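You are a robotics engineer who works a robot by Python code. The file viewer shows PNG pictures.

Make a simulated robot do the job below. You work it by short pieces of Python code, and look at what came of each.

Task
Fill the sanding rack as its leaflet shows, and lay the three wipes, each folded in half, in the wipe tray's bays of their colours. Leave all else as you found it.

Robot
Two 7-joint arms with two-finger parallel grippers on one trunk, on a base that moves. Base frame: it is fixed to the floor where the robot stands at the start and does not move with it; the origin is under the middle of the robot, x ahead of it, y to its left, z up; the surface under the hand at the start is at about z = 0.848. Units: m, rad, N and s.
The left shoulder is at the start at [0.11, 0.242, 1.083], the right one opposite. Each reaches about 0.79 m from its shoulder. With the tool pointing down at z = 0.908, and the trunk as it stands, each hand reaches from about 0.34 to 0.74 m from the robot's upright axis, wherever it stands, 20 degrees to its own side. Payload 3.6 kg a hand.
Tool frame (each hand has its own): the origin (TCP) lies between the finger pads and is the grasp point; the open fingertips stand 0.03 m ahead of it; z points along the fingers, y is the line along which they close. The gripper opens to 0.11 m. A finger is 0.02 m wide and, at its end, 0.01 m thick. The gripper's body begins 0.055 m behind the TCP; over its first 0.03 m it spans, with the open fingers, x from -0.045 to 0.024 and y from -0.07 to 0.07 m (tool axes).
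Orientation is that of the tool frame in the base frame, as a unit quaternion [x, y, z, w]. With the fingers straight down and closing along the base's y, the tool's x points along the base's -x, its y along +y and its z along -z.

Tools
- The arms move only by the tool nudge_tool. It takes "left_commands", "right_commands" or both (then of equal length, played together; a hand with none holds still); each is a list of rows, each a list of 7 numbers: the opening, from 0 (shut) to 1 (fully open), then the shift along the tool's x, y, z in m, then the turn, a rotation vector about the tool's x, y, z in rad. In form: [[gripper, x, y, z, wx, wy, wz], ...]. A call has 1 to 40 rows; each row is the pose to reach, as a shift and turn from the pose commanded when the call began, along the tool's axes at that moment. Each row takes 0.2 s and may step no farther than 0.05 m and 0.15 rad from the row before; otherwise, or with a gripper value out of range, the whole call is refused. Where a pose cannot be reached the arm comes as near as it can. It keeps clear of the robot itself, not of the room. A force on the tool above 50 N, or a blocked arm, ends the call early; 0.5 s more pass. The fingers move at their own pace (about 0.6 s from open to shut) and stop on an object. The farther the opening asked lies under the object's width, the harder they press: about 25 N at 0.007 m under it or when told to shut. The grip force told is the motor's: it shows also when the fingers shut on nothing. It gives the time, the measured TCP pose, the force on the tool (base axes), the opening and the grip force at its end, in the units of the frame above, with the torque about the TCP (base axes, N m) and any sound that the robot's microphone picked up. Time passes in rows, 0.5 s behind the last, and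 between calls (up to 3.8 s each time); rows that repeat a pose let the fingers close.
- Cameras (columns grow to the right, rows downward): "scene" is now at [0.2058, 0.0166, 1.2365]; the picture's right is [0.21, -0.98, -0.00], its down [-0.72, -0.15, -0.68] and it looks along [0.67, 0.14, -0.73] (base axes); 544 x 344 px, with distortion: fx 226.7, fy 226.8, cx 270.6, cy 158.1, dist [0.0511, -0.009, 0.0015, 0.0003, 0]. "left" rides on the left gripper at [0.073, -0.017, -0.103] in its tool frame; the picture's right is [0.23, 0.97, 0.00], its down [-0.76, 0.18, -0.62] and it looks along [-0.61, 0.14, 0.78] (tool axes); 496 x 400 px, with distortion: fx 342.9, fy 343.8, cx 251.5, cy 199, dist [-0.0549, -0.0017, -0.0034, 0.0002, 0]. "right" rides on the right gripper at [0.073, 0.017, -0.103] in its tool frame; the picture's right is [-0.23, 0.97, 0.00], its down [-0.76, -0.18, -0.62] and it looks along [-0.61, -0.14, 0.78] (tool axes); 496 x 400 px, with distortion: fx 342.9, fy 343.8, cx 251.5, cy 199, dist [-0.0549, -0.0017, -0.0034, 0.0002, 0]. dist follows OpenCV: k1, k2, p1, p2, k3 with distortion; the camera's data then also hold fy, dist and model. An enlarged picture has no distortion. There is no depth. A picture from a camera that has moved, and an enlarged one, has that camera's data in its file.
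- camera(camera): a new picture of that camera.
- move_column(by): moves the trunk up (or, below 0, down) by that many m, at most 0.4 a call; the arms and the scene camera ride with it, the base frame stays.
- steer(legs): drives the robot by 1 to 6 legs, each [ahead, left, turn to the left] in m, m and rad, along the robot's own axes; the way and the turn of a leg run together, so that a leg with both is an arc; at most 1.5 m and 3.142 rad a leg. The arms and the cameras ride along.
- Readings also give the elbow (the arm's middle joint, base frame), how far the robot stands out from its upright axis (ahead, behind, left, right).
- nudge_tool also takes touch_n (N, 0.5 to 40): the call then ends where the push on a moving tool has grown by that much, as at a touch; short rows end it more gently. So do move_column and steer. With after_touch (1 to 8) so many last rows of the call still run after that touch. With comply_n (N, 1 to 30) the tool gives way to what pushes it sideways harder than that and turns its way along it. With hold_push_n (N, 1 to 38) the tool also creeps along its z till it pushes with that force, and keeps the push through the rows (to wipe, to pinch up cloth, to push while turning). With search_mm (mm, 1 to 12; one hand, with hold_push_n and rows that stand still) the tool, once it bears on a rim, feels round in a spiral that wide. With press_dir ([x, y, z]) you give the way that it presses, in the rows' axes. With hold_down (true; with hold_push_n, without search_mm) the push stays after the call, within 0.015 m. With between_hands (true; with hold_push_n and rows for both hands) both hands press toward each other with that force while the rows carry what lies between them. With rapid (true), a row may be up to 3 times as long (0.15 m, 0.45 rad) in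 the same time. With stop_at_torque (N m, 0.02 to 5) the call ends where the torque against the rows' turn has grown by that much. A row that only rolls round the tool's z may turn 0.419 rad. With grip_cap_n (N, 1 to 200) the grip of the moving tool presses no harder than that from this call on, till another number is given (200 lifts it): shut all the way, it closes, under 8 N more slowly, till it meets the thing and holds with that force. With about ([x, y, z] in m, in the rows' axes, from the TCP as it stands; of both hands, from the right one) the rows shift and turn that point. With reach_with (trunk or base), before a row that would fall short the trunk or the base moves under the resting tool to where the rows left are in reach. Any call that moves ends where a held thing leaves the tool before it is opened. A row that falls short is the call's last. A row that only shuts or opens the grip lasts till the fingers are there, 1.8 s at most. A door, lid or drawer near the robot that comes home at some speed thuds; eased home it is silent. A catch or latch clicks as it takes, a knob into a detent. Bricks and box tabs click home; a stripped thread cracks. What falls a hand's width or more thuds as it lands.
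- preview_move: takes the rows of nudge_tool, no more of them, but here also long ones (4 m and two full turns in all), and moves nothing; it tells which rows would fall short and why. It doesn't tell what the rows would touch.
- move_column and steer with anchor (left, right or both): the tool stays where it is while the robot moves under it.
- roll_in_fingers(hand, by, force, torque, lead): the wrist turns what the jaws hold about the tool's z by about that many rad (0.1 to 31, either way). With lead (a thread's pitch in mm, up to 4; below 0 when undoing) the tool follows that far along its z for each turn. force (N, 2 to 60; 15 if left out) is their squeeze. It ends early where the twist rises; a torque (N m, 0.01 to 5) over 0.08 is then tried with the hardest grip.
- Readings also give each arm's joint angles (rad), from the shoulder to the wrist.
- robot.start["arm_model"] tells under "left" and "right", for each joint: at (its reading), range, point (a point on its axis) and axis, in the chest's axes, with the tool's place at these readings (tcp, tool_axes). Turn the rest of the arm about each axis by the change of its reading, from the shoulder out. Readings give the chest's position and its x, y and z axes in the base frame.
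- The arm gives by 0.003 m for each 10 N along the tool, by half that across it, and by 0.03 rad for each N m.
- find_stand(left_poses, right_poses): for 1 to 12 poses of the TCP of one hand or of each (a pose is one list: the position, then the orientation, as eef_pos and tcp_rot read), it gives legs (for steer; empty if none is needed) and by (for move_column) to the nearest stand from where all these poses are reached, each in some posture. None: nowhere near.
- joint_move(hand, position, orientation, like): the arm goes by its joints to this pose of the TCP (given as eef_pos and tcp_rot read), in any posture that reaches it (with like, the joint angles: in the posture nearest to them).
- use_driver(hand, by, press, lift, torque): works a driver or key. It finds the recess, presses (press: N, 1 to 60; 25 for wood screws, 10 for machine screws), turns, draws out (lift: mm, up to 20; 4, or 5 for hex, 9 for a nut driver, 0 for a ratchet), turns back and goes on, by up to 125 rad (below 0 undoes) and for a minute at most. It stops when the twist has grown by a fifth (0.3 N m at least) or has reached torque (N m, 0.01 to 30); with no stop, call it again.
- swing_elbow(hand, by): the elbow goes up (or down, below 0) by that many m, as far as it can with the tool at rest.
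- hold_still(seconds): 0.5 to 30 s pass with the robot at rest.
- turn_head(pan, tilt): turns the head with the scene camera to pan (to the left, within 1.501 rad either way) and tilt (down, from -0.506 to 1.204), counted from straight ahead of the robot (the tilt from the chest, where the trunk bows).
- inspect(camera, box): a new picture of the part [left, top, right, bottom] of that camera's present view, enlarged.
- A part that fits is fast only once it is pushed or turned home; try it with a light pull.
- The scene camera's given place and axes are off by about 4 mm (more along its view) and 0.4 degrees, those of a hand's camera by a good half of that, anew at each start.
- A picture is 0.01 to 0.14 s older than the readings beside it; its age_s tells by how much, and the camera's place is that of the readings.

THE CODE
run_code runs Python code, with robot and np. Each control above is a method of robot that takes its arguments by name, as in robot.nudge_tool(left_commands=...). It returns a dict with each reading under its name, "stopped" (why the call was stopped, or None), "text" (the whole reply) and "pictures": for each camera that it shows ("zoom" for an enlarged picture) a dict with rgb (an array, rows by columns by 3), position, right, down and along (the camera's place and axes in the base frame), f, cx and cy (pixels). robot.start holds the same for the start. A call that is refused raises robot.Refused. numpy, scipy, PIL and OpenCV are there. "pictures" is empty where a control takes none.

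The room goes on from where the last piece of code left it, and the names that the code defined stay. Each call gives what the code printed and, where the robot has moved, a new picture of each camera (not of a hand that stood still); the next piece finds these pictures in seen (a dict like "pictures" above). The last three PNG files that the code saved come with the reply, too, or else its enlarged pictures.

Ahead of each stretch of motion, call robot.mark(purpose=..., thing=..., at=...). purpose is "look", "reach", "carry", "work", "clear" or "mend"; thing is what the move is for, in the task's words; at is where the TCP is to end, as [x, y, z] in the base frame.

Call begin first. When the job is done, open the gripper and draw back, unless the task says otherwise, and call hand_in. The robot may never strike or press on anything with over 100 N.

Request:
begin()

```text
The code runs in /workdir/runs/start0.
t: 0.0
left_eef_pos: [0.5321, 0.1868, 1.1204]
left_tcp_rot: [0.001, 1.0, 0.0, -0.001]
left_force: [0.3, -0.6, -0.2]
left_ft_torque: [0.0, 0.03, 0.02]
left_grip_width: 0.1101
left_grip_force: 0.1
left_joint angles: [2.438, 0.585, -1.749, 1.48, 2.861, -2.232, 1.698]
left_elbow: [0.3378, 0.3886, 1.2361]
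right_eef_pos: [0.3843, -0.1507, 1.0175]
right_tcp_rot: [0.0, 1.0, 0.0, -0.001]
right_force: [-0.7, -0.4, 0.5]
right_ft_torque: [-0.01, -0.02, 0.02]
right_grip_width: 0.1101
right_grip_force: 0.1
right_joint angles: [2.229, 0.752, -1.539, 2.238, -1.805, 1.993, -2.297]
right_elbow: [0.3369, -0.4347, 1.1815]
trunk travel left (down, up): [-0.2, 0.563]
robot x, y, heading: [-0.0031, -0.0031, -0.001]
stands out: [0.586, 0.278, 0.461, 0.495]
chest position: [0.0907, -0.0009, 1.0873]
chest axes: [[0.9679, 0.0, -0.2514], [0.0, 1.0, 0.0], [0.2514, 0.0, 0.9679]]
head pan, tilt: [0.208, 0.822]
at 0 s; pictures: scene, right, left
```

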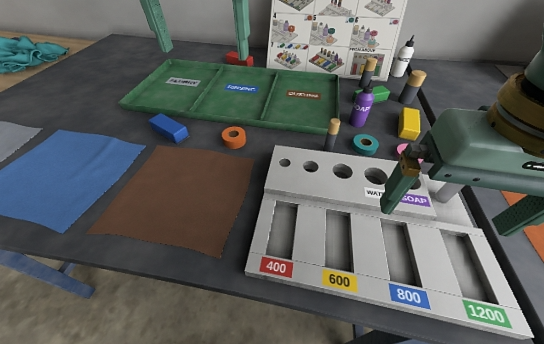

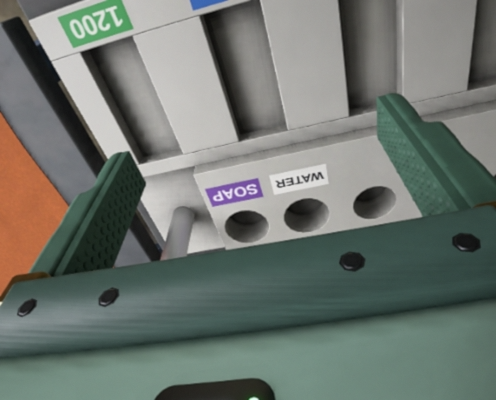

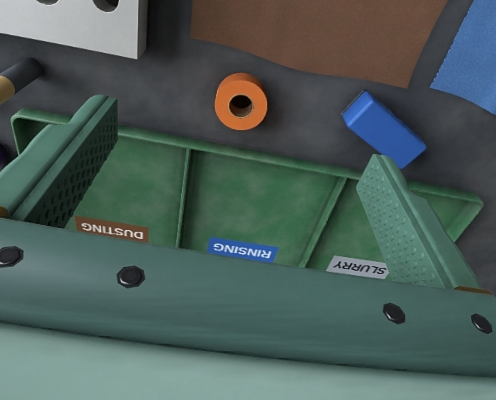

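```python
import json
from PIL import Image
print(robot.start.keys())
print({k:v for k,v in robot.start.items() if k not in ('pictures','text')})
for k,p in robot.start['pictures'].items():
    print(k,{a:b for a,b in p.items() if a!='rgb'})
r=robot.inspect(camera='scene',box=[260,0,420,90])
print(r['text'])
print({a:b for a,b in r['pictures']['zoom'].items() if a!='rgb'}, r['pictures']['zoom']['rgb'].shape)
```

```text
dict_keys(['stopped', 'text', 't', 'left_eef_pos', 'left_tcp_rot', 'left_force', 'left_ft_torque', 'left_grip_width', 'left_grip_force', 'left_joint angles', 'left_elbow', 'right_eef_pos', 'right_tcp_rot', 'right_force', 'right_ft_torque', 'right_grip_width', 'right_grip_force', 'right_joint angles', 'right_elbow', 'trunk travel left (down, up)', 'robot x, y, heading', 'stands out', 'chest position', 'chest axes', 'head pan, tilt', 'pictures', 'arm_model'])
{'stopped': None, 't': 0.0, 'left_eef_pos': [0.5321, 0.1868, 1.1204], 'left_tcp_rot': [0.001, 1.0, 0.0, -0.001], 'left_force': [0.3, -0.6, -0.2], 'left_ft_torque': [0.0, 0.03, 0.02], 'left_grip_width': 0.1101, 'left_grip_force': 0.1, 'left_joint angles': [2.438, 0.585, -1.749, 1.48, 2.861, -2.232, 1.698], 'left_elbow': [0.3378, 0.3886, 1.2361], 'right_eef_pos': [0.3843, -0.1507, 1.0175], 'right_tcp_rot': [0.0, 1.0, 0.0, -0.001], 'right_force': [-0.7, -0.4, 0.5], 'right_ft_torque': [-0.01, -0.02, 0.02], 'right_grip_width': 0.1101, 'right_grip_force': 0.1, 'right_joint angles': [2.229, 0.752, -1.539, 2.238, -1.805, 1.993, -2.297], 'right_elbow': [0.3369, -0.4347, 1.1815], 'trunk travel left (down, up)': [-0.2, 0.563], 'robot x, y, heading': [-0.0031, -0.0031, -0.001], 'stands out': [0.586, 0.278, 0.461, 0.495], 'chest position': [0.0907, -0.0009, 1.0873], 'chest axes': [[0.9679, 0.0, -0.2514], [0.0, 1.0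, 0.0], [0.2514, 0.0, 0.9679]], 'head pan, tilt': [0.208, 0.822], 'arm_model': {'left': {'at': [2.4377, 0.58486, -1.74952, 1.47934, 2.8599, -2.23193, 1.69838], 'range': [[-1.15192, 2.96706], [-0.40143, 2.56563], [-2.56563, 2.56563], [0.03491, 2.51327], [-2.86234, 2.86234], [-2.86234, 2.86234], [-3.00197, 3.00197]], 'point': [[0.0192, 0.1737, 0.0001], [0.0192, 0.2417, 0.0001], [0.0697, 0.2934, 0.0597], [0.2017, 0.39, 0.2073], [0.2652, 0.3376, 0.2578], [0.3698, 0.1874, 0.3276], [0.3837, 0.1874, 0.2744]], 'axis': [[0.0, -1.0, 0.0], [-0.7628, 0.0, 0.6466], [-0.5392, -0.552, -0.636], [0.6872, 0.1482, -0.7112], [-0.5341, 0.7667, -0.3563], [-0.9573, 0.1098, 0.2675], [-0.2521, -0.0001, 0.9677]], 'slides': [False, False, False, False, False, False, False], 'tcp': [0.4177, 0.1875, 0.1437], 'tool_axes': [[-0.9677, -0.0004, -0.2521], [-0.0004, 1.0, 0.0], [0.2521, 0.0001, -0.9677]]}, 'right': {'at': [2.22861, 0.75136, -1.53886, 2.23681, -1.80502, 1.99264, -2.2972], 'range': [[-1.15192, 2.96706], [-0.40143, 2.56563], [-2.56563, 2.56563], [0.03491, 2.51327], [-2.86234, 2.86234], [-2.86234, 2.86234], [-3.00197, 3.00197]], 'point': [[0.0192, -0.1737, 0.0001], [0.0192, -0.2417, 0.0001], [0.0733, -0.3056, 0.042], [0.2147, -0.4334, 0.1526], [0.2421, -0.3441, 0.1774], [0.2523, -0.149, 0.1915], [0.2661, -0.149, 0.1383]], 'axis': [[0.0, -1.0, 0.0], [0.6119, 0.0, -0.7909], [0.578, -0.6827, 0.4471], [-0.6288, -0.0233, 0.7772], [0.0519, 0.9961, 0.0719], [-0.5011, 0.575, -0.6468], [0.2509, -0.0003, -0.968]], 'slides': [False, False, False, False, False, False, False], 'tcp': [0.3, -0.1491, 0.0076], 'tool_axes': [[-0.968, 0.0, -0.2509], [0.0001, 1.0, -0.0003], [0.2509, -0.0003, -0.968]]}}}
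scene {'position': array([0.2058, 0.0166, 1.2365]), 'right': array([ 2.066e-01, -9.784e-01, -1.000e-04]), 'down': array([-0.7167, -0.1513, -0.6808]), 'along': array([ 0.6661,  0.1407, -0.7325]), 'f': 226.7, 'cx': 270.6, 'cy': 158.1, 'fy': 226.8, 'dist': array([ 0.0511, -0.009 ,  0.0015,  0.0003,  0.    ]), 'model': 'radial', 'age_s': 0.036}
right {'position': array([ 0.3104, -0.131 ,  1.1215]), 'right': array([ 2.261e-01,  9.741e-01, -3.000e-04]), 'down': array([ 0.7628, -0.1768,  0.6219]), 'along': array([ 0.6059, -0.1408, -0.7831]), 'f': 342.9, 'cx': 251.5, 'cy': 199.0, 'fy': 343.8, 'dist': array([-0.0549, -0.0017, -0.0034,  0.0002,  0.    ]), 'model': 'radial', 'age_s': 0.025}
left {'position': array([0.4576, 0.1707, 1.2224]), 'right': array([-2.260e-01,  9.742e-01, -5.000e-04]), 'down': array([0.7619, 0.1771, 0.6231]), 'along': array([ 0.607 ,  0.1404, -0.7822]), 'f': 342.9, 'cx': 251.5, 'cy': 199.0, 'fy': 343.8, 'dist': array([-0.0549, -0.0017, -0.0034,  0.0002,  0.    ]), 'model': 'radial', 'age_s': 0.02}
3.48 times; it has an f, cx and cy of its own
{'position': array([0.2058, 0.0166, 1.2365]), 'right': array([ 2.066e-01, -9.784e-01, -1.000e-04]), 'down': array([-0.7167, -0.1513, -0.6808]), 'along': array([ 0.6661,  0.1407, -0.7325]), 'f': 787.8, 'cx': 36.5, 'cy': 558.1, 'age_s': 0.036} (346, 544, 3)
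at 0 s; pictures: 002_zoom.png
```

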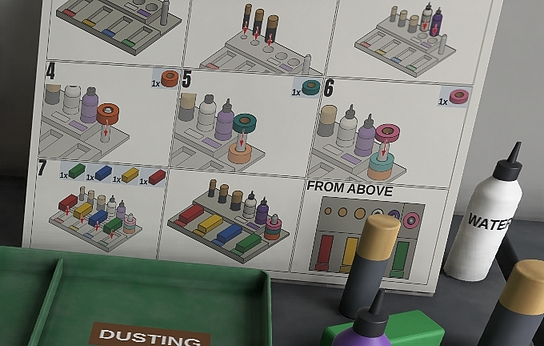

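```python
S0=robot.start['pictures']
robot.mark(purpose='look',thing='leaflet',at=[0.5321,0.1868,1.1204])
r=robot.turn_head(pan=0.0,tilt=0.5)
print(r['text'])
S1=robot.camera(camera='scene')['pictures']['scene']
Image.fromarray(S1['rgb']).resize((1088,688),Image.LANCZOS).save('a.png')
```

```text
t: 1.2
left_eef_pos: [0.5319, 0.1865, 1.1208]
left_tcp_rot: [0.001, 1.0, 0.0, -0.001]
left_force: [0.6, 0.4, 0.7]
left_ft_torque: [-0.01, 0.02, 0.0]
left_grip_width: 0.1101
left_grip_force: 0.1
left_joint angles: [2.438, 0.585, -1.751, 1.478, 2.862, -2.232, 1.7]
left_elbow: [0.339, 0.3898, 1.2384]
right_eef_pos: [0.3843, -0.151, 1.0179]
right_tcp_rot: [0.0, 1.0, 0.0, -0.001]
right_force: [0.9, -0.5, 0.2]
right_ft_torque: [-0.02, 0.0, -0.03]
right_grip_width: 0.1101
right_grip_force: 0.1
right_joint angles: [2.229, 0.752, -1.539, 2.236, -1.805, 1.993, -2.299]
right_elbow: [0.3361, -0.433, 1.1816]
trunk travel left (down, up): [-0.2, 0.563]
robot x, y, heading: [-0.0031, -0.0031, -0.001]
stands out: [0.586, 0.278, 0.461, 0.496]
chest position: [0.0907, -0.0009, 1.0873]
chest axes: [[0.9679, 0.0, -0.2514], [0.0, 1.0, 0.0], [0.2514, 0.0, 0.9679]]
head pan, tilt: [0.0, 0.499]
at 1 s; pictures: scene, a.png
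```

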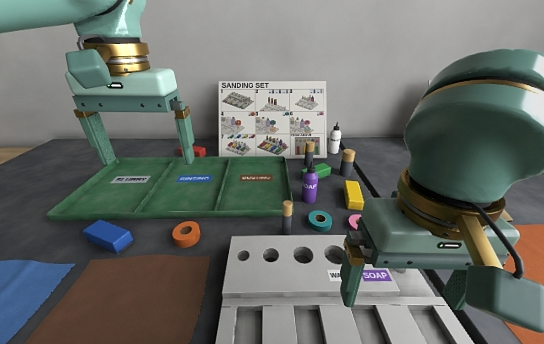

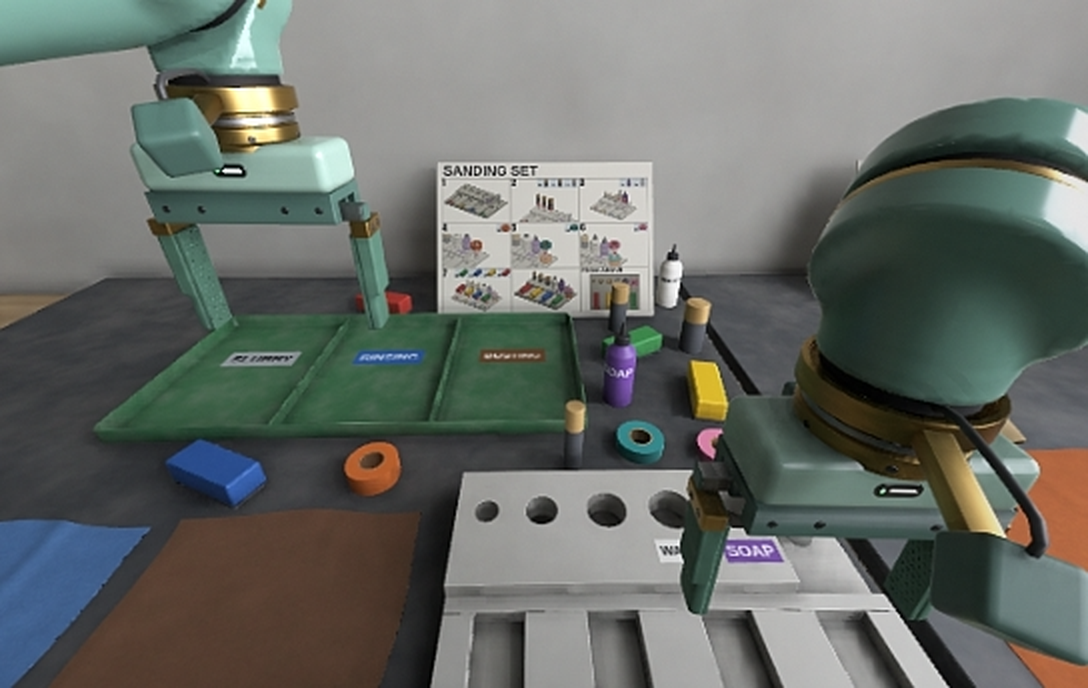

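```python
def zoom(cam,box,name=None,scale=2):
    z=robot.inspect(camera=cam,box=[int(round(b)) for b in box])['pictures']['zoom']
    if name:
        im=Image.fromarray(z['rgb']); im.resize((int(im.width*scale),int(im.height*scale)),Image.LANCZOS).save(name)
    return z
Z1=zoom('scene',[214,78,332,162],'a.png')
Z2=zoom('scene',[250,84,330,134],'b.png')
Z3=zoom('scene',[216,116,330,162],'c.png')
```

```text
at 1 s; pictures: a.png, b.png, c.png
```

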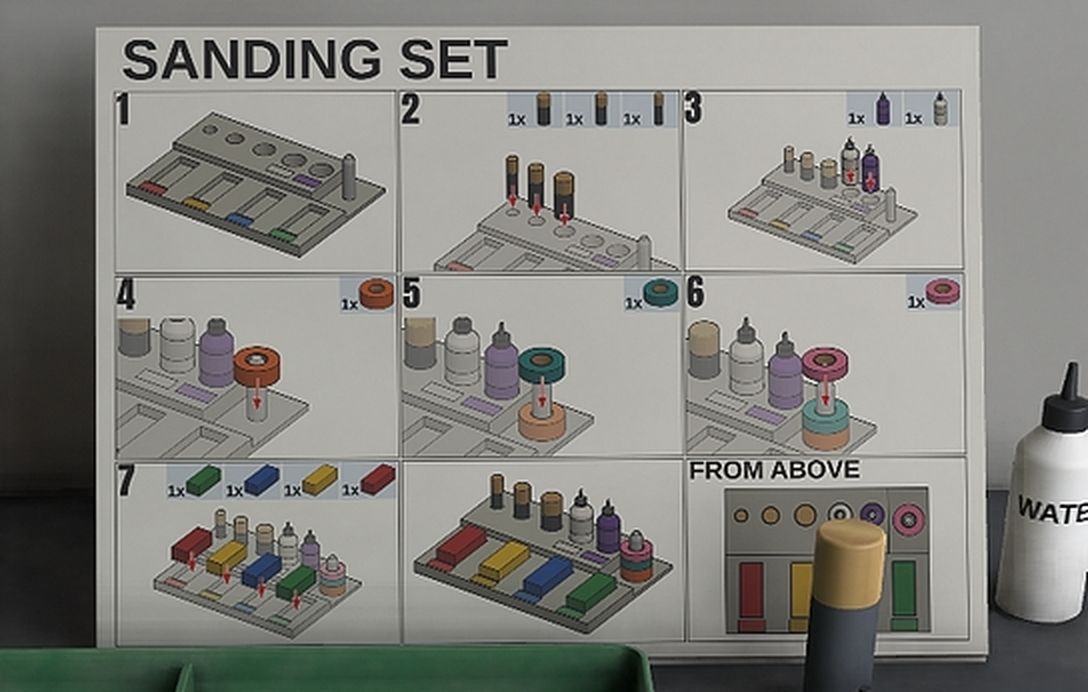

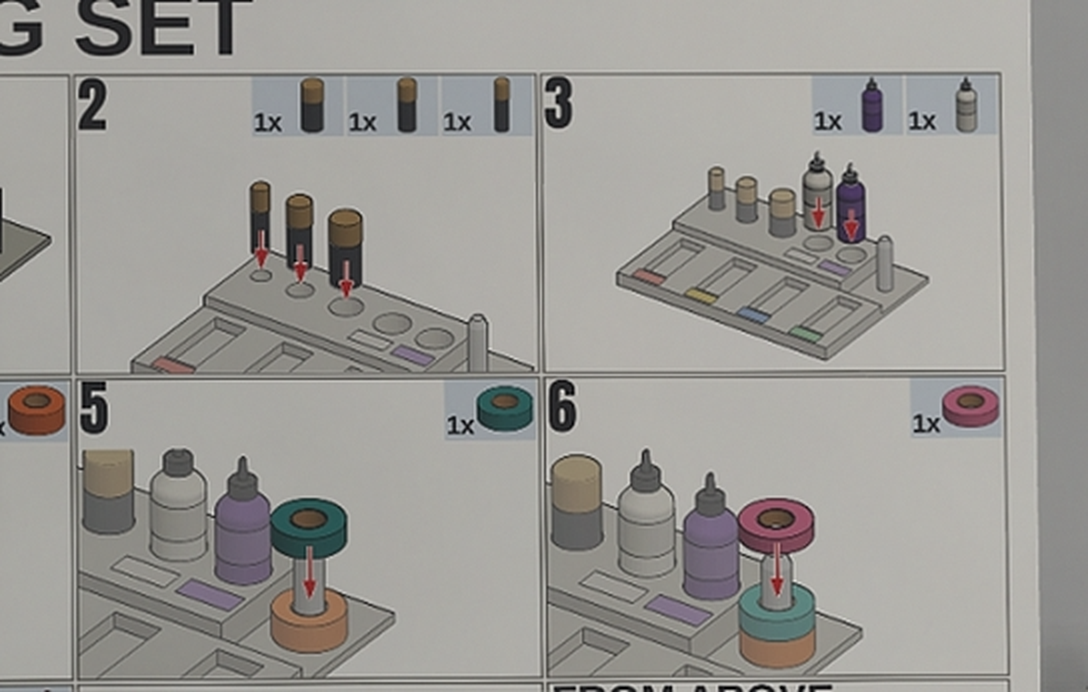

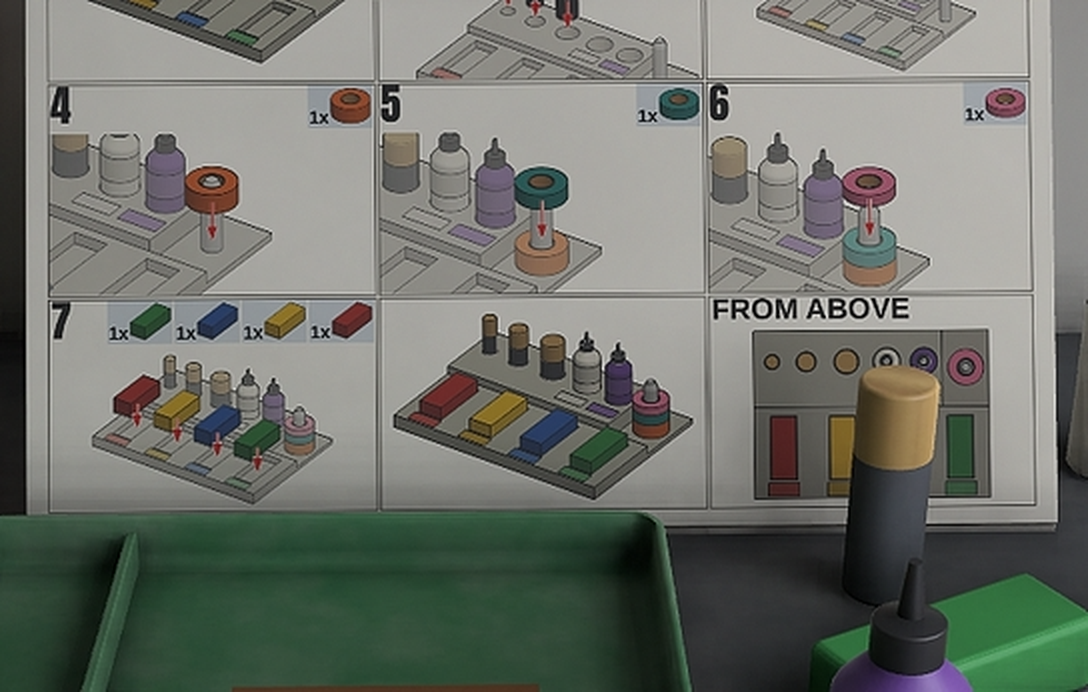

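```python
import cv2
from scipy.spatial.transform import Rotation as Rot
def ray(p,u,v):
    f=p['f']; fy=p.get('fy',f)
    if 'dist' in p:
        K=np.array([[f,0,p['cx']],[0,fy,p['cy']],[0,0,1]])
        x,y=cv2.undistortPoints(np.array([[[u,v]]],float),K,np.array(p['dist']))[0,0]
    else:
        x=(u-p['cx'])/f;y=(v-p['cy'])/fy
    d=np.array(p['along'])+x*np.array(p['right'])+y*np.array(p['down'])
    return np.array(p['position']),d/np.linalg.norm(d)
def onz(p,u,v,z,s=1):
    if s!=1: u=(u+0.5)/s-0.5; v=(v+0.5)/s-0.5
    o,d=ray(p,u,v); return o+d*(z-o[2])/d[2]
def proj(p,P):
    P=np.atleast_2d(np.array(P,float)); D=P-np.array(p['position'])
    c=np.stack([D@p['right'],D@p['down'],D@p['along']],1)
    f=p['f']; fy=p.get('fy',f)
    K=np.array([[f,0,p['cx']],[0,fy,p['cy']],[0,0,1]])
    uv,_=cv2.projectPoints(c,np.zeros(3),np.zeros(3),K,np.array(p.get('dist',np.zeros(5)),float))
    return uv[:,0,:]
def tri(obs):
    A=np.zeros((3,3));b=np.zeros(3)
    R=[ray(*o) for o in obs]
    for o,d in R:
        M=np.eye(3)-np.outer(d,d);A+=M;b+=M@o
    P=np.linalg.solve(A,b)
    return P,[np.linalg.norm(np.cross(P-o,d)) for o,d in R]
np.set_printoptions(precision=4,suppress=True)
ZA=zoom('scene',[280,115,400,195],'a.png')
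ZB=zoom('scene',[265,170,385,250],'b.png')
ZC=zoom('scene',[215,220,360,310],'c.png')
```

```text
at 1 s; pictures: a.png, b.png, c.png
```

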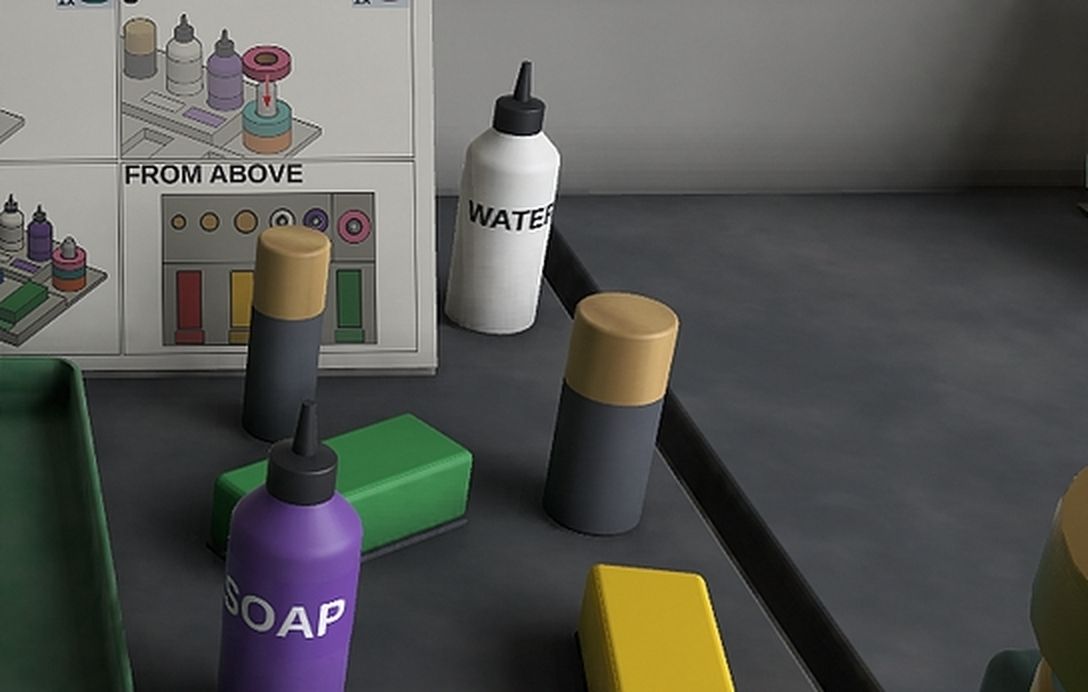

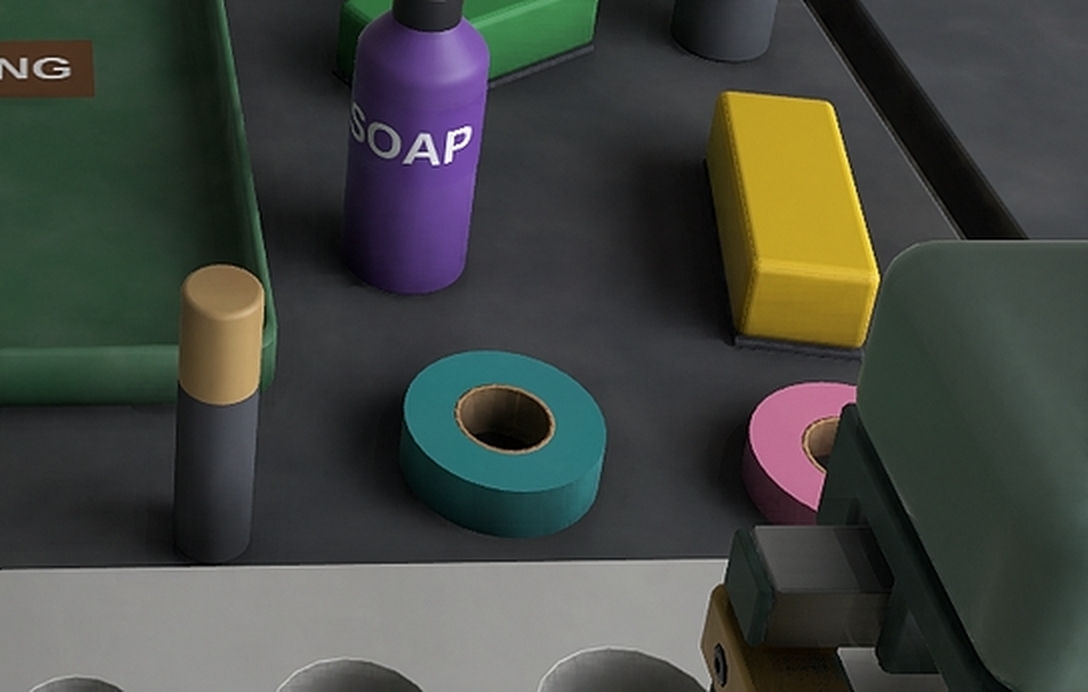

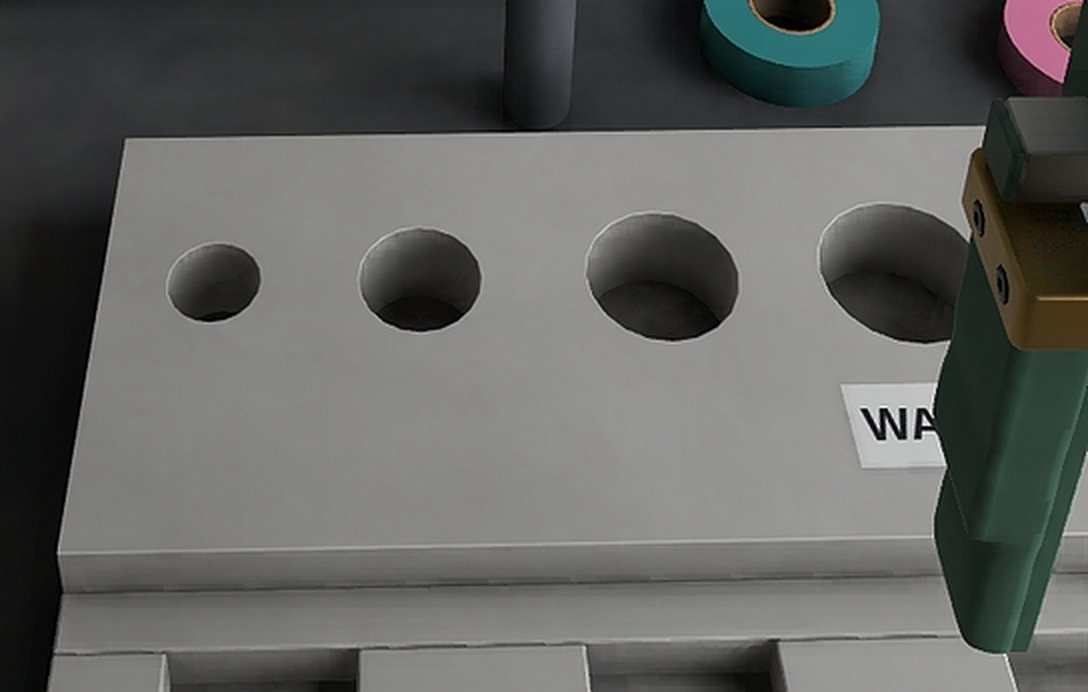

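```python
R0=zoom('right',[0,0,496,400],'a.png')
R1=zoom('right',[130,130,430,290],'b.png')
L0=zoom('left',[0,0,300,200],'c.png')
print(R0['rgb'].shape,R1['rgb'].shape,L0['rgb'].shape)
```

```text
(394, 496, 3) (394, 496, 3) (394, 496, 3)
at 1 s; pictures: a.png, b.png, c.png
```

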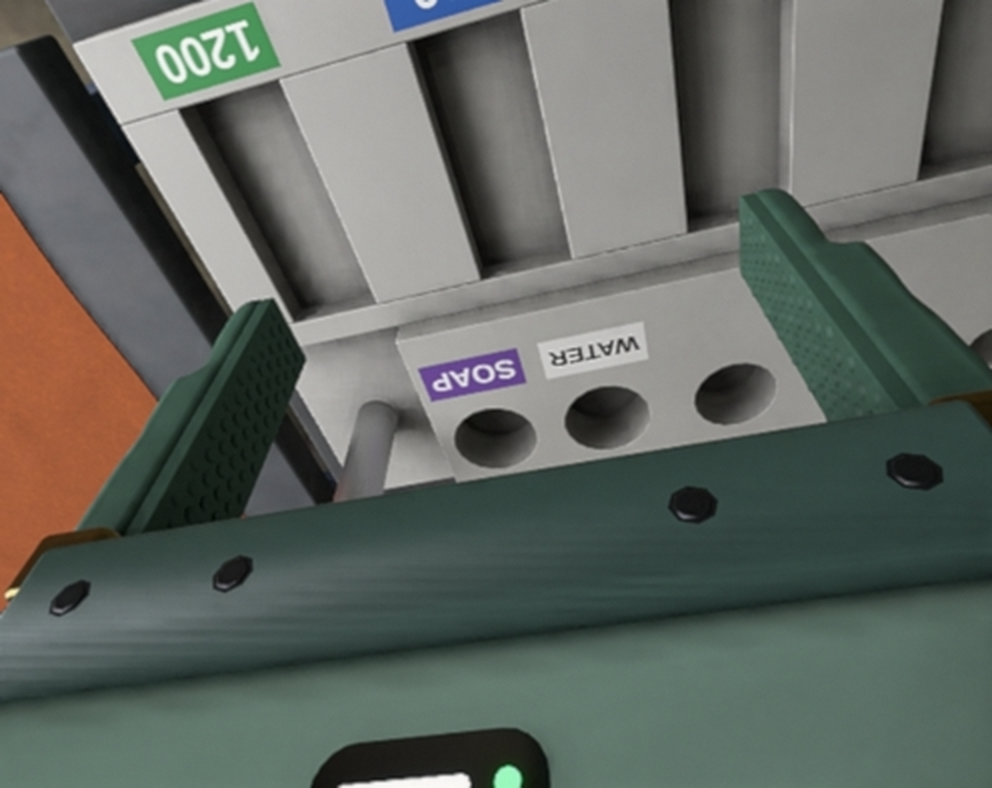

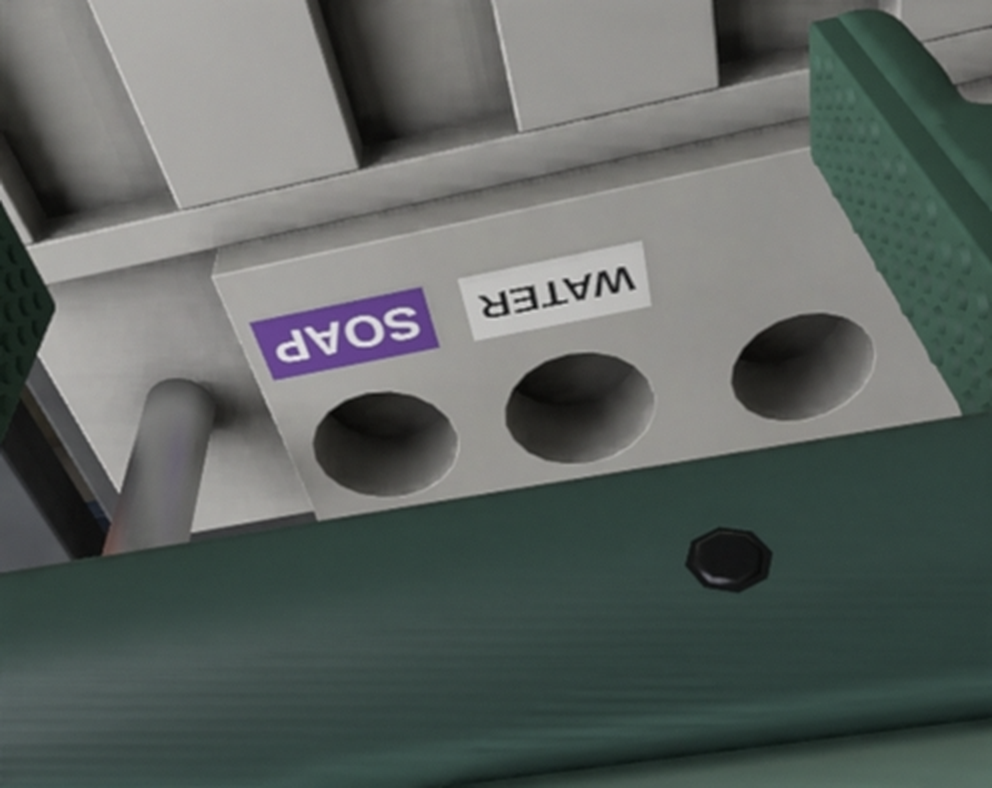

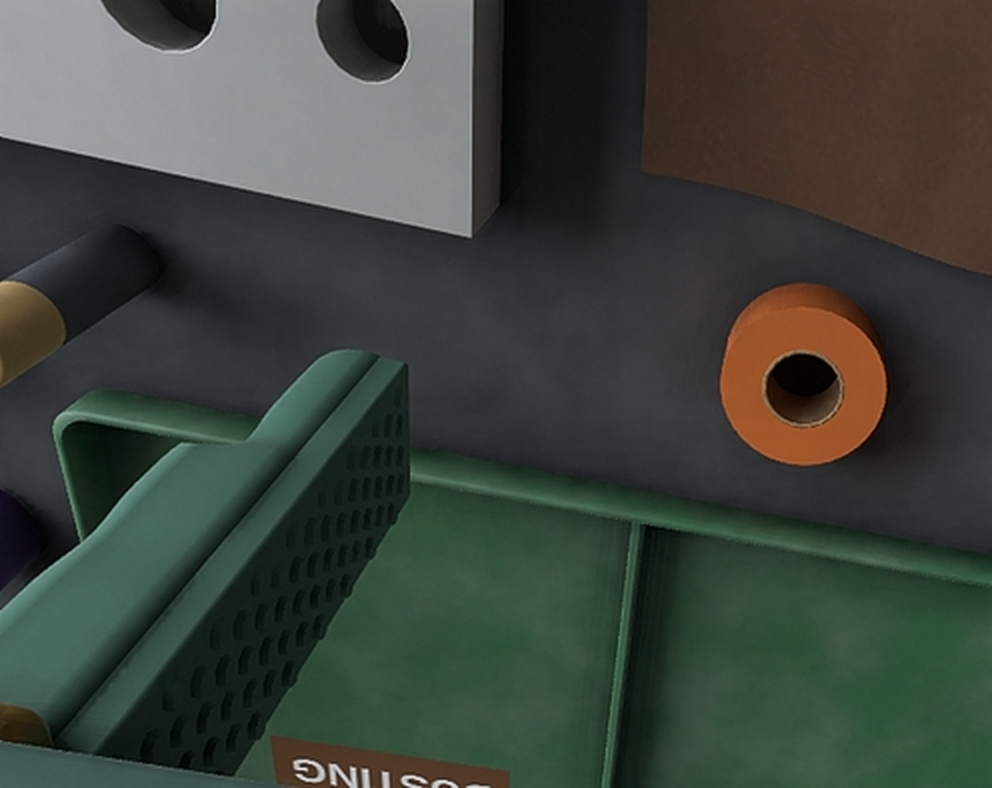

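```python
def h(u,v,s=2): return ((u+0.5)/s-0.5,(v+0.5)/s-0.5)
print('rack back-left top corner',tri([(ZC,*h(126,139)),(L0,*h(472,237))]))
print('hole1',tri([(ZC,*h(214,282)),(L0,*h(363,28))]))
print('hole3',tri([(ZC,*h(662,276)),(R1,*h(803,366))]))
print('water label TL',tri([(ZC,*h(841,384)),(R1,*h(652,306))]))
print('water label BL',tri([(ZC,*h(862,468)),(R1,*h(642,241))]))
print('slot2 far right', tri([(ZC,*h(778,641)),(R1,*h(718,87))]))
ZD=zoom('scene',[70,200,220,280],'a.png')
ZE=zoom('scene',[35,135,305,235],'b.png')
ZF=zoom('scene',[165,130,225,170],'c.png')
```

```text
rack back-left top corner (array([0.5802, 0.0843, 0.8734]), [np.float64(0.0020016022370684264), np.float64(0.002001602237068387)])
hole1 (array([0.53  , 0.0534, 0.8742]), [np.float64(0.0016048732286788078), np.float64(0.0016048732286788048)])
hole3 (array([ 0.5289, -0.065 ,  0.8764]), [np.float64(0.00023701470747901148), np.float64(0.00023701470747905938)])
water label TL (array([ 0.4955, -0.1051,  0.8794]), [np.float64(0.0006310608683269191), np.float64(0.0006310608683268729)])
water label BL (array([ 0.4747, -0.1057,  0.8781]), [np.float64(0.0009691932320054277), np.float64(0.0009691932320055234)])
slot2 far right (array([ 0.4439, -0.0814,  0.8623]), [np.float64(0.001205189171597639), np.float64(0.0012051891715977078)])
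at 1 s; pictures: a.png, b.png, c.png
```

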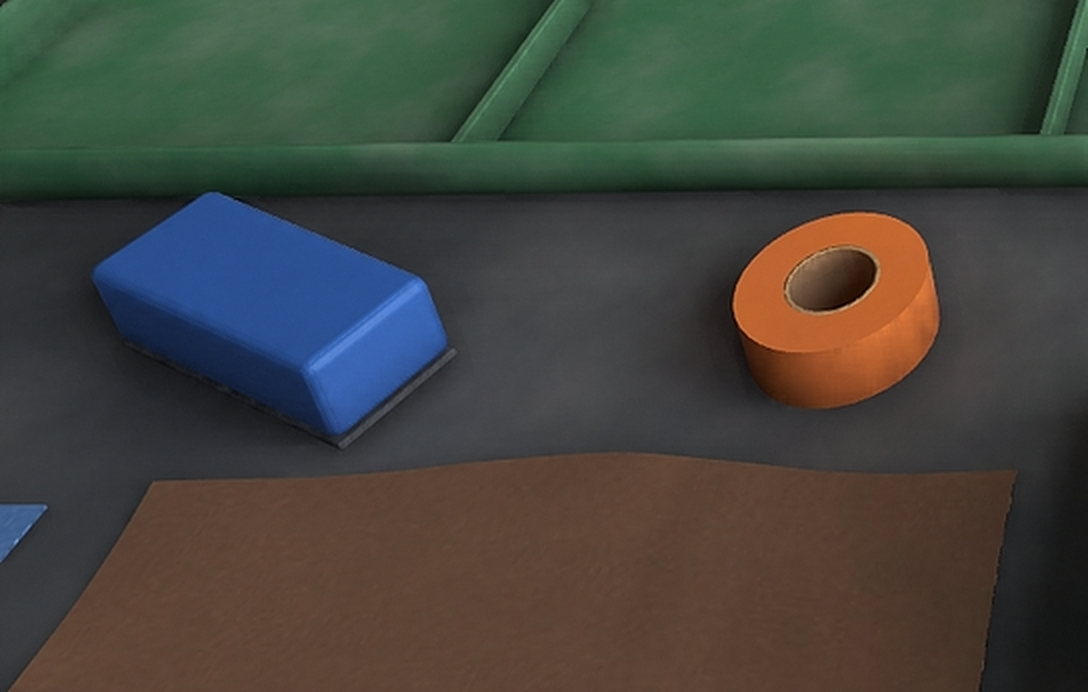

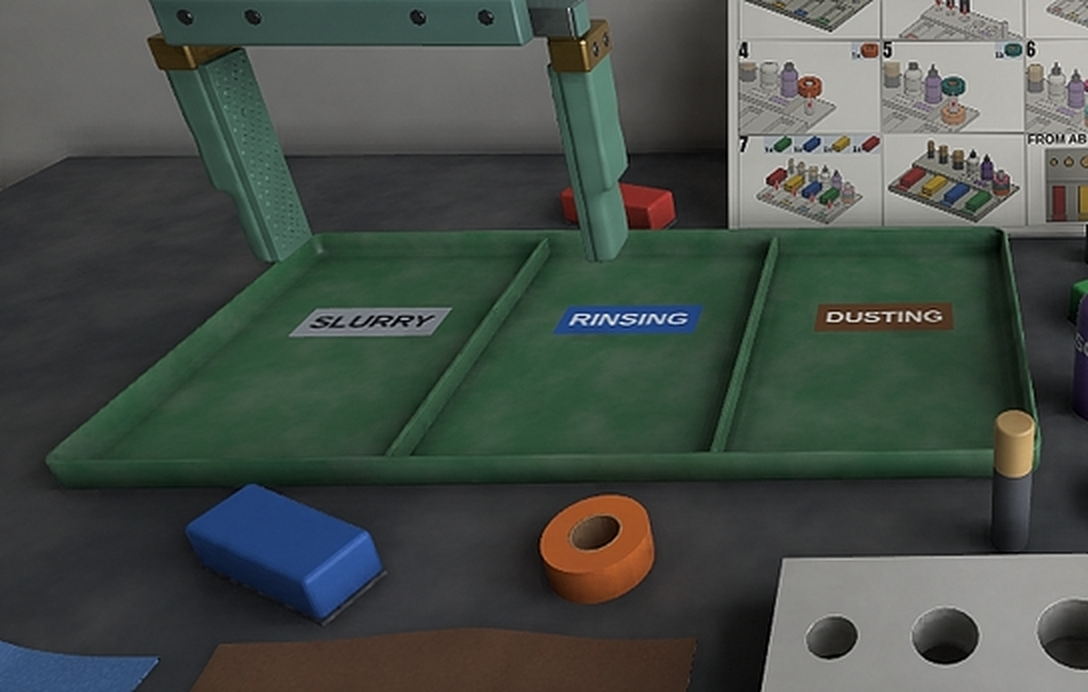

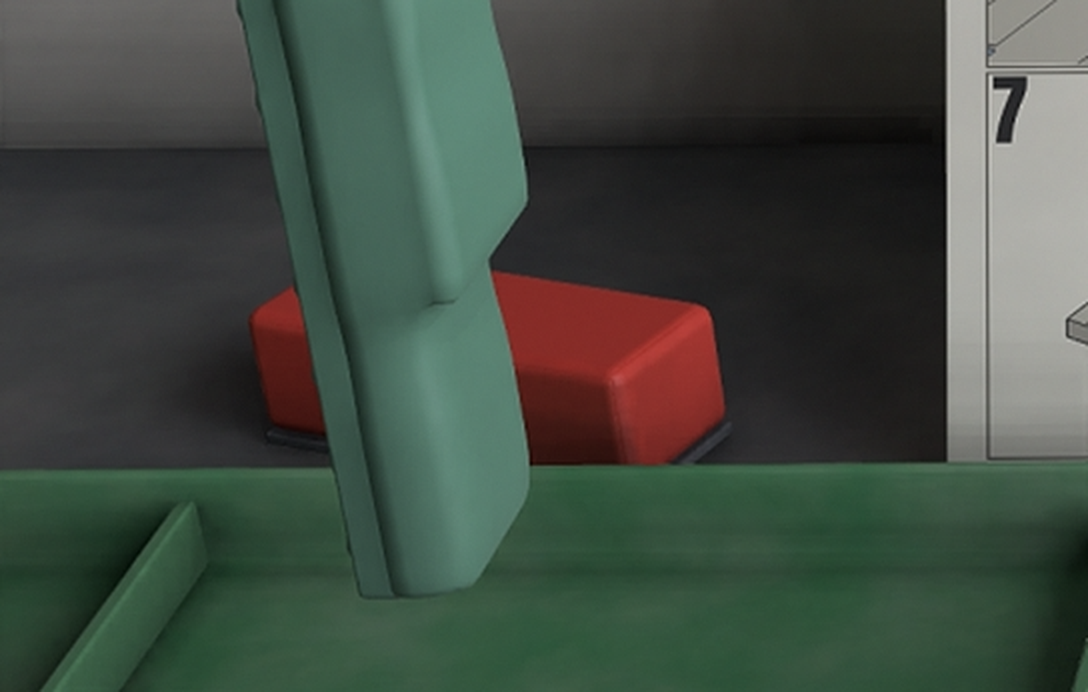

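```python
print('brown far right corner',tri([(ZD,*h(1017,471)),(L0,*h(641,172))]))
print('orange top centre',tri([(ZD,*h(832,279)),(L0,*h(804,389))]))
L1=zoom('left',[300,30,496,190],'a.png')
L2=zoom('left',[0,0,496,400],'b.png')
```

```text
brown far right corner (array([0.5593, 0.1294, 0.8367]), [np.float64(0.0022606494749354234), np.float64(0.0022606494749355297)])
orange top centre (array([0.6107, 0.1961, 0.861 ]), [np.float64(0.0022672418842700224), np.float64(0.002267241884269969)])
at 1 s; pictures: a.png, b.png
```

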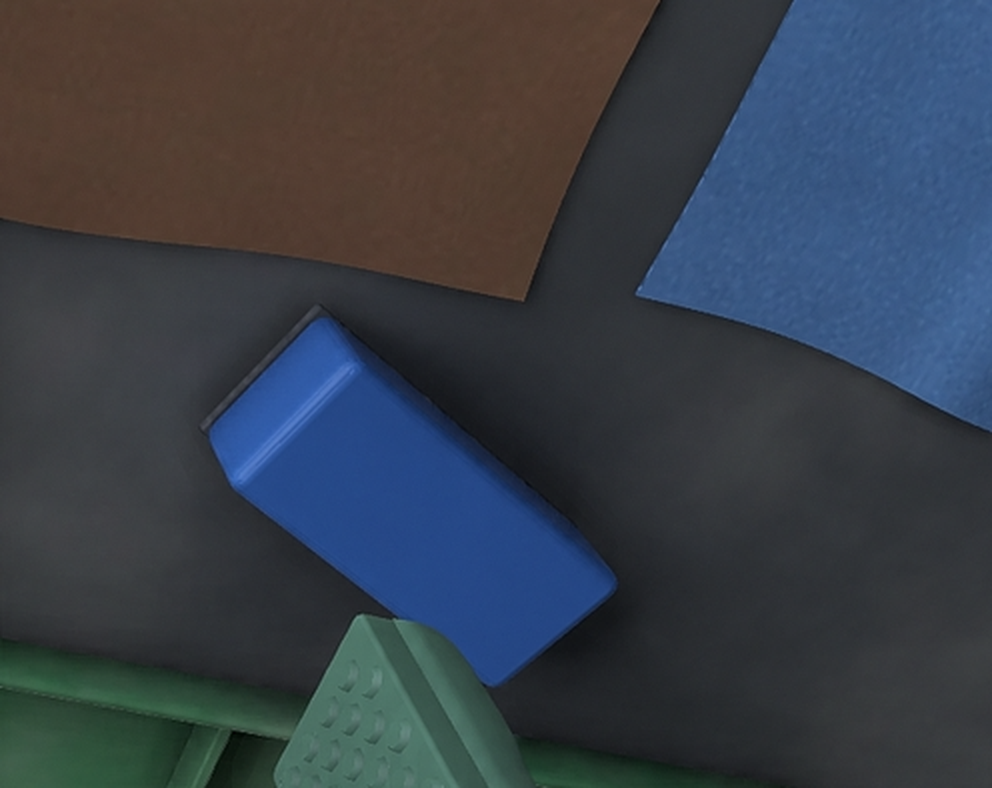

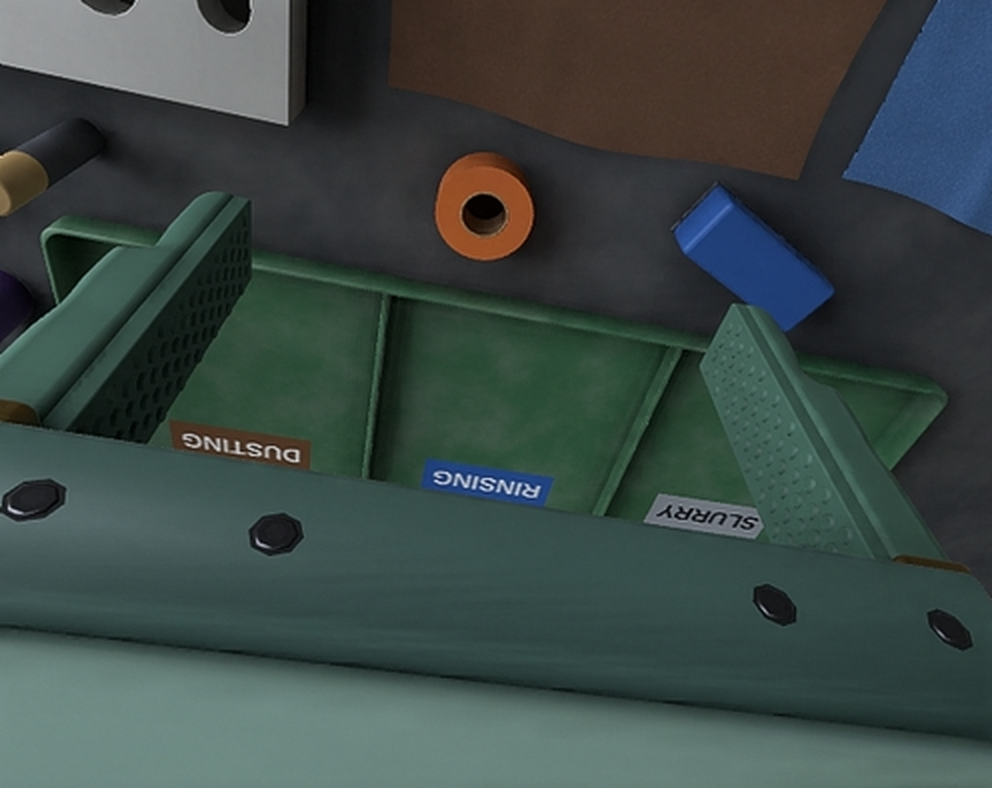

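```python
print('brown far left corner',tri([(ZD,*h(153,482)),(L1,*h(524,301))]))
print('blue wipe far right',tri([(ZD,*h(47,506)),(L1,*h(636,294))]))
print('blue blk base corner',tri([(ZD,*h(341,447)),(L1,*h(319,304))]))
print('blue blk base corner2',tri([(ZD,*h(457,352)),(L1,*h(200,428))]))
zt=0.838
for n,(p,u,v) in dict(water=(ZA,491,315),mid=(ZA,279,420),big=(ZA,592,507),soap=(ZB,405,255),small=(ZB,213,535),teal=(ZB,500,482),
   green1=(ZA,206,546),green2=(ZA,467,523),yel1=(ZB,735,346),yel2=(ZB,866,358),yel3=(ZB,702,163),red1=(ZF,266,441),red2=(ZF,732,430),
   trayNL=(ZE,58,486),trayNR=(ZE,1035,476),leafL=(ZE,730,236),leafR=(ZA,437,376)).items():
    print(n,onz(p,u,v,zt,2))
for n,(u,v) in dict(tableNL=(0,248),tableN=(400,335),rackNL=(245,275),rackNR=(533,340),brownNL=(88,233),brownNR=(222,256),blueNR=(65,233),blueFL=(58,129),greyFR=(42,128),tableFL=(112,35)).items():
    print(n,onz(S0['scene'],u,v,zt))
```

```text
brown far left corner (array([0.557 , 0.3824, 0.8336]), [np.float64(0.00230947815944125), np.float64(0.002309478159441356)])
blue wipe far right (array([0.5496, 0.4087, 0.8324]), [np.float64(0.0022411025466587764), np.float64(0.0022411025466586515)])
blue blk base corner (array([0.5684, 0.3335, 0.8349]), [np.float64(0.0023024565118192645), np.float64(0.0023024565118192385)])
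blue blk base corner2 (array([0.6052, 0.3179, 0.8342]), [np.float64(0.0023888805781499007), np.float64(0.002388880578150107)])
water [ 1.0596 -0.2588  0.838 ]
mid [ 0.9588 -0.1423  0.838 ]
big [ 0.8886 -0.2583  0.838 ]
soap [ 0.7495 -0.1116  0.838 ]
small [ 0.6248 -0.0389  0.838 ]
teal [ 0.6452 -0.1242  0.838 ]
green1 [ 0.8603 -0.0994  0.838 ]
green2 [ 0.8768 -0.2052  0.838 ]
yel1 [ 0.704  -0.2101  0.838 ]
yel2 [ 0.6983 -0.2499  0.838 ]
yel3 [ 0.8018 -0.2269  0.838 ]
red1 [1.0235 0.3655 0.838 ]
red2 [1.0289 0.2588 0.838 ]
trayNL [0.6697 0.5617 0.838 ]
trayNR [ 0.6786 -0.058   0.838 ]
leafL [0.9999 0.2017 0.838 ]
leafR [ 0.9987 -0.2197  0.838 ]
tableNL [0.2722 0.4978 0.838 ]
tableN [ 0.2837 -0.1468  0.838 ]
rackNL [0.309  0.0805 0.838 ]
rackNR [ 0.3187 -0.3154  0.838 ]
brownNL [0.3218 0.3759 0.838 ]
brownNR [0.3293 0.1271 0.838 ]
blueNR [0.3144 0.415  0.838 ]
blueFL [0.5559 0.6606 0.838 ]
greyFR [0.5509 0.7025 0.838 ]
tableFL [1.1709 0.9612 0.838 ]
at 1 s; pictures: none, as the robot has not moved
```

```python
def Rtool(yaw=0,tilt=0,roll=0):
    # fingers down, closing along y; tilt>0 leans the fingers forward (+x); then yaw about base z
    R0=np.array([[-1,0,0],[0,1,0],[0,0,-1.]])
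    return Rot.from_euler('z',np.radians(yaw)).as_matrix()@Rot.from_euler('y',-np.radians(tilt)).as_matrix()@Rot.from_euler('x',np.radians(roll)).as_matrix()@R0
def pose(p,R): return [float(x) for x in p]+[float(x) for x in Rot.from_matrix(R).as_quat()]
for t in (0,20,35,50):
    print('tilt',t,Rtool(0,t)[:,2])
    for n,p in dict(water=[1.06,-0.26,0.91],mid=[0.96,-0.14,0.90],big=[0.89,-0.26,0.90],soap=[0.75,-0.11,0.91]).items():
        r=robot.find_stand(right_poses=[pose(p,Rtool(0,t))])
        print(n,r['text'])
        r=robot.find_stand(right_poses=[pose(p,Rtool(0,t)),pose([0.53,-0.12,0.92],Rtool(0,t))])
        print(n,'+rack',r['text'])
```

```text
tilt 0 [ 0.  0. -1.]
water legs: None
by: None
water +rack legs: None
by: None
mid legs: None
by: None
mid +rack legs: None
by: None
big legs: [[0.15, 0.0, 0.0], [0.0, 0.0, 1.047]]
by: 0.1
big +rack legs: [[0.15, -0.6, 0.0], [0.0, 0.0, 1.571]]
by: 0.0
soap legs: [[0.075, 0.0, 0.0], [0.0, 0.0, 0.524]]
by: 0.0
soap +rack legs: [[0.075, 0.0, 0.0], [0.0, 0.0, 0.524]]
by: 0.0
tilt 20 [ 0.342   0.     -0.9397]
water legs: None
by: None
water +rack legs: None
by: None
mid legs: [[0.15, 0.0, 0.0], [0.0, 0.0, 1.047]]
by: 0.1
mid +rack legs: None
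by: None
big legs: [[0.15, 0.0, 0.0], [0.0, 0.0, 1.047]]
by: 0.1
big +rack legs: [[0.15, 0.0, 0.0], [0.0, 0.0, 0.524]]
by: 0.2
soap legs: [[0.075, 0.0, 0.0], [0.0, 0.0, 0.262]]
by: 0.0
soap +rack legs: [[0.0, 0.0, 0.524]]
by: 0.0
tilt 35 [ 0.5736  0.     -0.8192]
water legs: None
by: None
water +rack legs: None
by: None
mid legs: [[0.15, 0.0, 0.0], [0.0, 0.0, 1.047]]
by: 0.1
mid +rack legs: [[0.15, 0.075, 0.0], [0.0, 0.0, 1.047]]
by: 0.2
big legs: [[0.15, 0.0, 0.0], [0.0, 0.0, 0.524]]
by: 0.1
big +rack legs: [[0.0, -0.15, 0.0], [0.0, 0.0, 0.524]]
by: -0.1
soap legs: [[0.075, 0.0, 0.0]]
by: 0.0
soap +rack legs: [[0.075, 0.0, 0.0]]
by: 0.0
tilt 50 [ 0.766   0.     -0.6428]
water legs: None
by: None
water +rack legs: None
by: None
mid legs: [[0.075, -0.075, 0.0], [0.0, 0.0, 1.047]]
by: 0.0
mid +rack legs: [[0.15, 0.15, 0.0], [0.0, 0.0, 1.047]]
by: 0.1
big legs: [[0.075, 0.0, 0.0], [0.0, 0.0, 0.524]]
by: 0.0
big +rack legs: [[0.0, -0.225, 0.0], [0.0, 0.0, 0.524]]
by: -0.1
soap legs: []
by: -0.1
soap +rack legs: []
by: -0.1
at 1 s; pictures: scene
```

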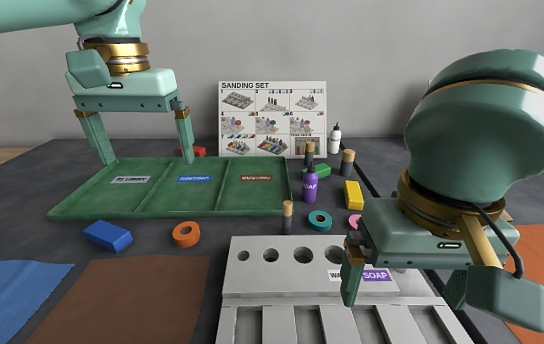

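```python
import time
t0=time.time()
for t in (35,50,65,80):
  for yaw in (-30,0,30):
    r=robot.find_stand(right_poses=[pose([1.06,-0.26,0.90],Rtool(yaw,t))])
    r2=robot.find_stand(left_poses=[pose([1.06,-0.26,0.90],Rtool(yaw,t))])
    print('water',t,yaw,'R',r['legs'],r['by'],'L',r2['legs'],r2['by'])
for t in (0,20,35,50):
  for yaw in (-15,75,-105):
    r=robot.find_stand(left_poses=[pose([1.02,0.31,0.88],Rtool(yaw,t))])
    r2=robot.find_stand(right_poses=[pose([1.02,0.31,0.88],Rtool(yaw,t))])
    print('red',t,yaw,'L',r['legs'],r['by'],'R',r2['legs'],r2['by'])
print(time.time()-t0)
```

```text
water 35 -30 R None None L None None
water 35 0 R None None L None None
water 35 30 R None None L None None
water 50 -30 R None None L None None
water 50 0 R None None L None None
water 50 30 R None None L None None
water 65 -30 R [[0.15, 0.0, 0.0], [0.0, 0.0, 1.047]] 0.1 L [[0.15, 0.0, 0.0], [0.0, 0.0, -1.571]] 0.1
water 65 0 R [[0.15, 0.0, 0.0], [0.0, 0.0, 1.047]] 0.1 L [[0.075, -0.075, 0.0], [0.0, 0.0, -1.571]] -0.1
water 65 30 R None None L [[0.075, -0.45, 0.0], [0.0, 0.0, -1.047]] -0.1
water 80 -30 R [[0.15, 0.0, 0.0], [0.0, 0.0, 1.047]] 0.1 L None None
water 80 0 R [[0.0, -0.225, 0.0], [0.0, 0.0, 1.047]] -0.2 L [[0.0, -0.15, 0.0], [0.0, 0.0, -1.047]] -0.2
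water 80 30 R [[0.075, -0.525, 0.0], [0.0, 0.0, 1.047]] -0.1 L [[0.075, -0.45, 0.0], [0.0, 0.0, -1.047]] -0.1
red 0 -15 L None None R None None
red 0 75 L None None R None None
red 0 -105 L None None R None None
red 20 -15 L None None R None None
red 20 75 L None None R None None
red 20 -105 L None None R None None
red 35 -15 L [[0.15, 0.225, 0.0], [0.0, 0.0, -1.047]] 0.1 R [[0.15, 0.375, 0.0], [0.0, 0.0, 1.047]] 0.1
red 35 75 L None None R None None
red 35 -105 L None None R None None
red 50 -15 L [[0.15, 0.225, 0.0], [0.0, 0.0, -1.047]] 0.1 R [[0.15, 0.375, 0.0], [0.0, 0.0, 1.047]] 0.1
red 50 75 L None None R None None
red 50 -105 L None None R None None
35.24487924575806
at 1 s; pictures: scene
```

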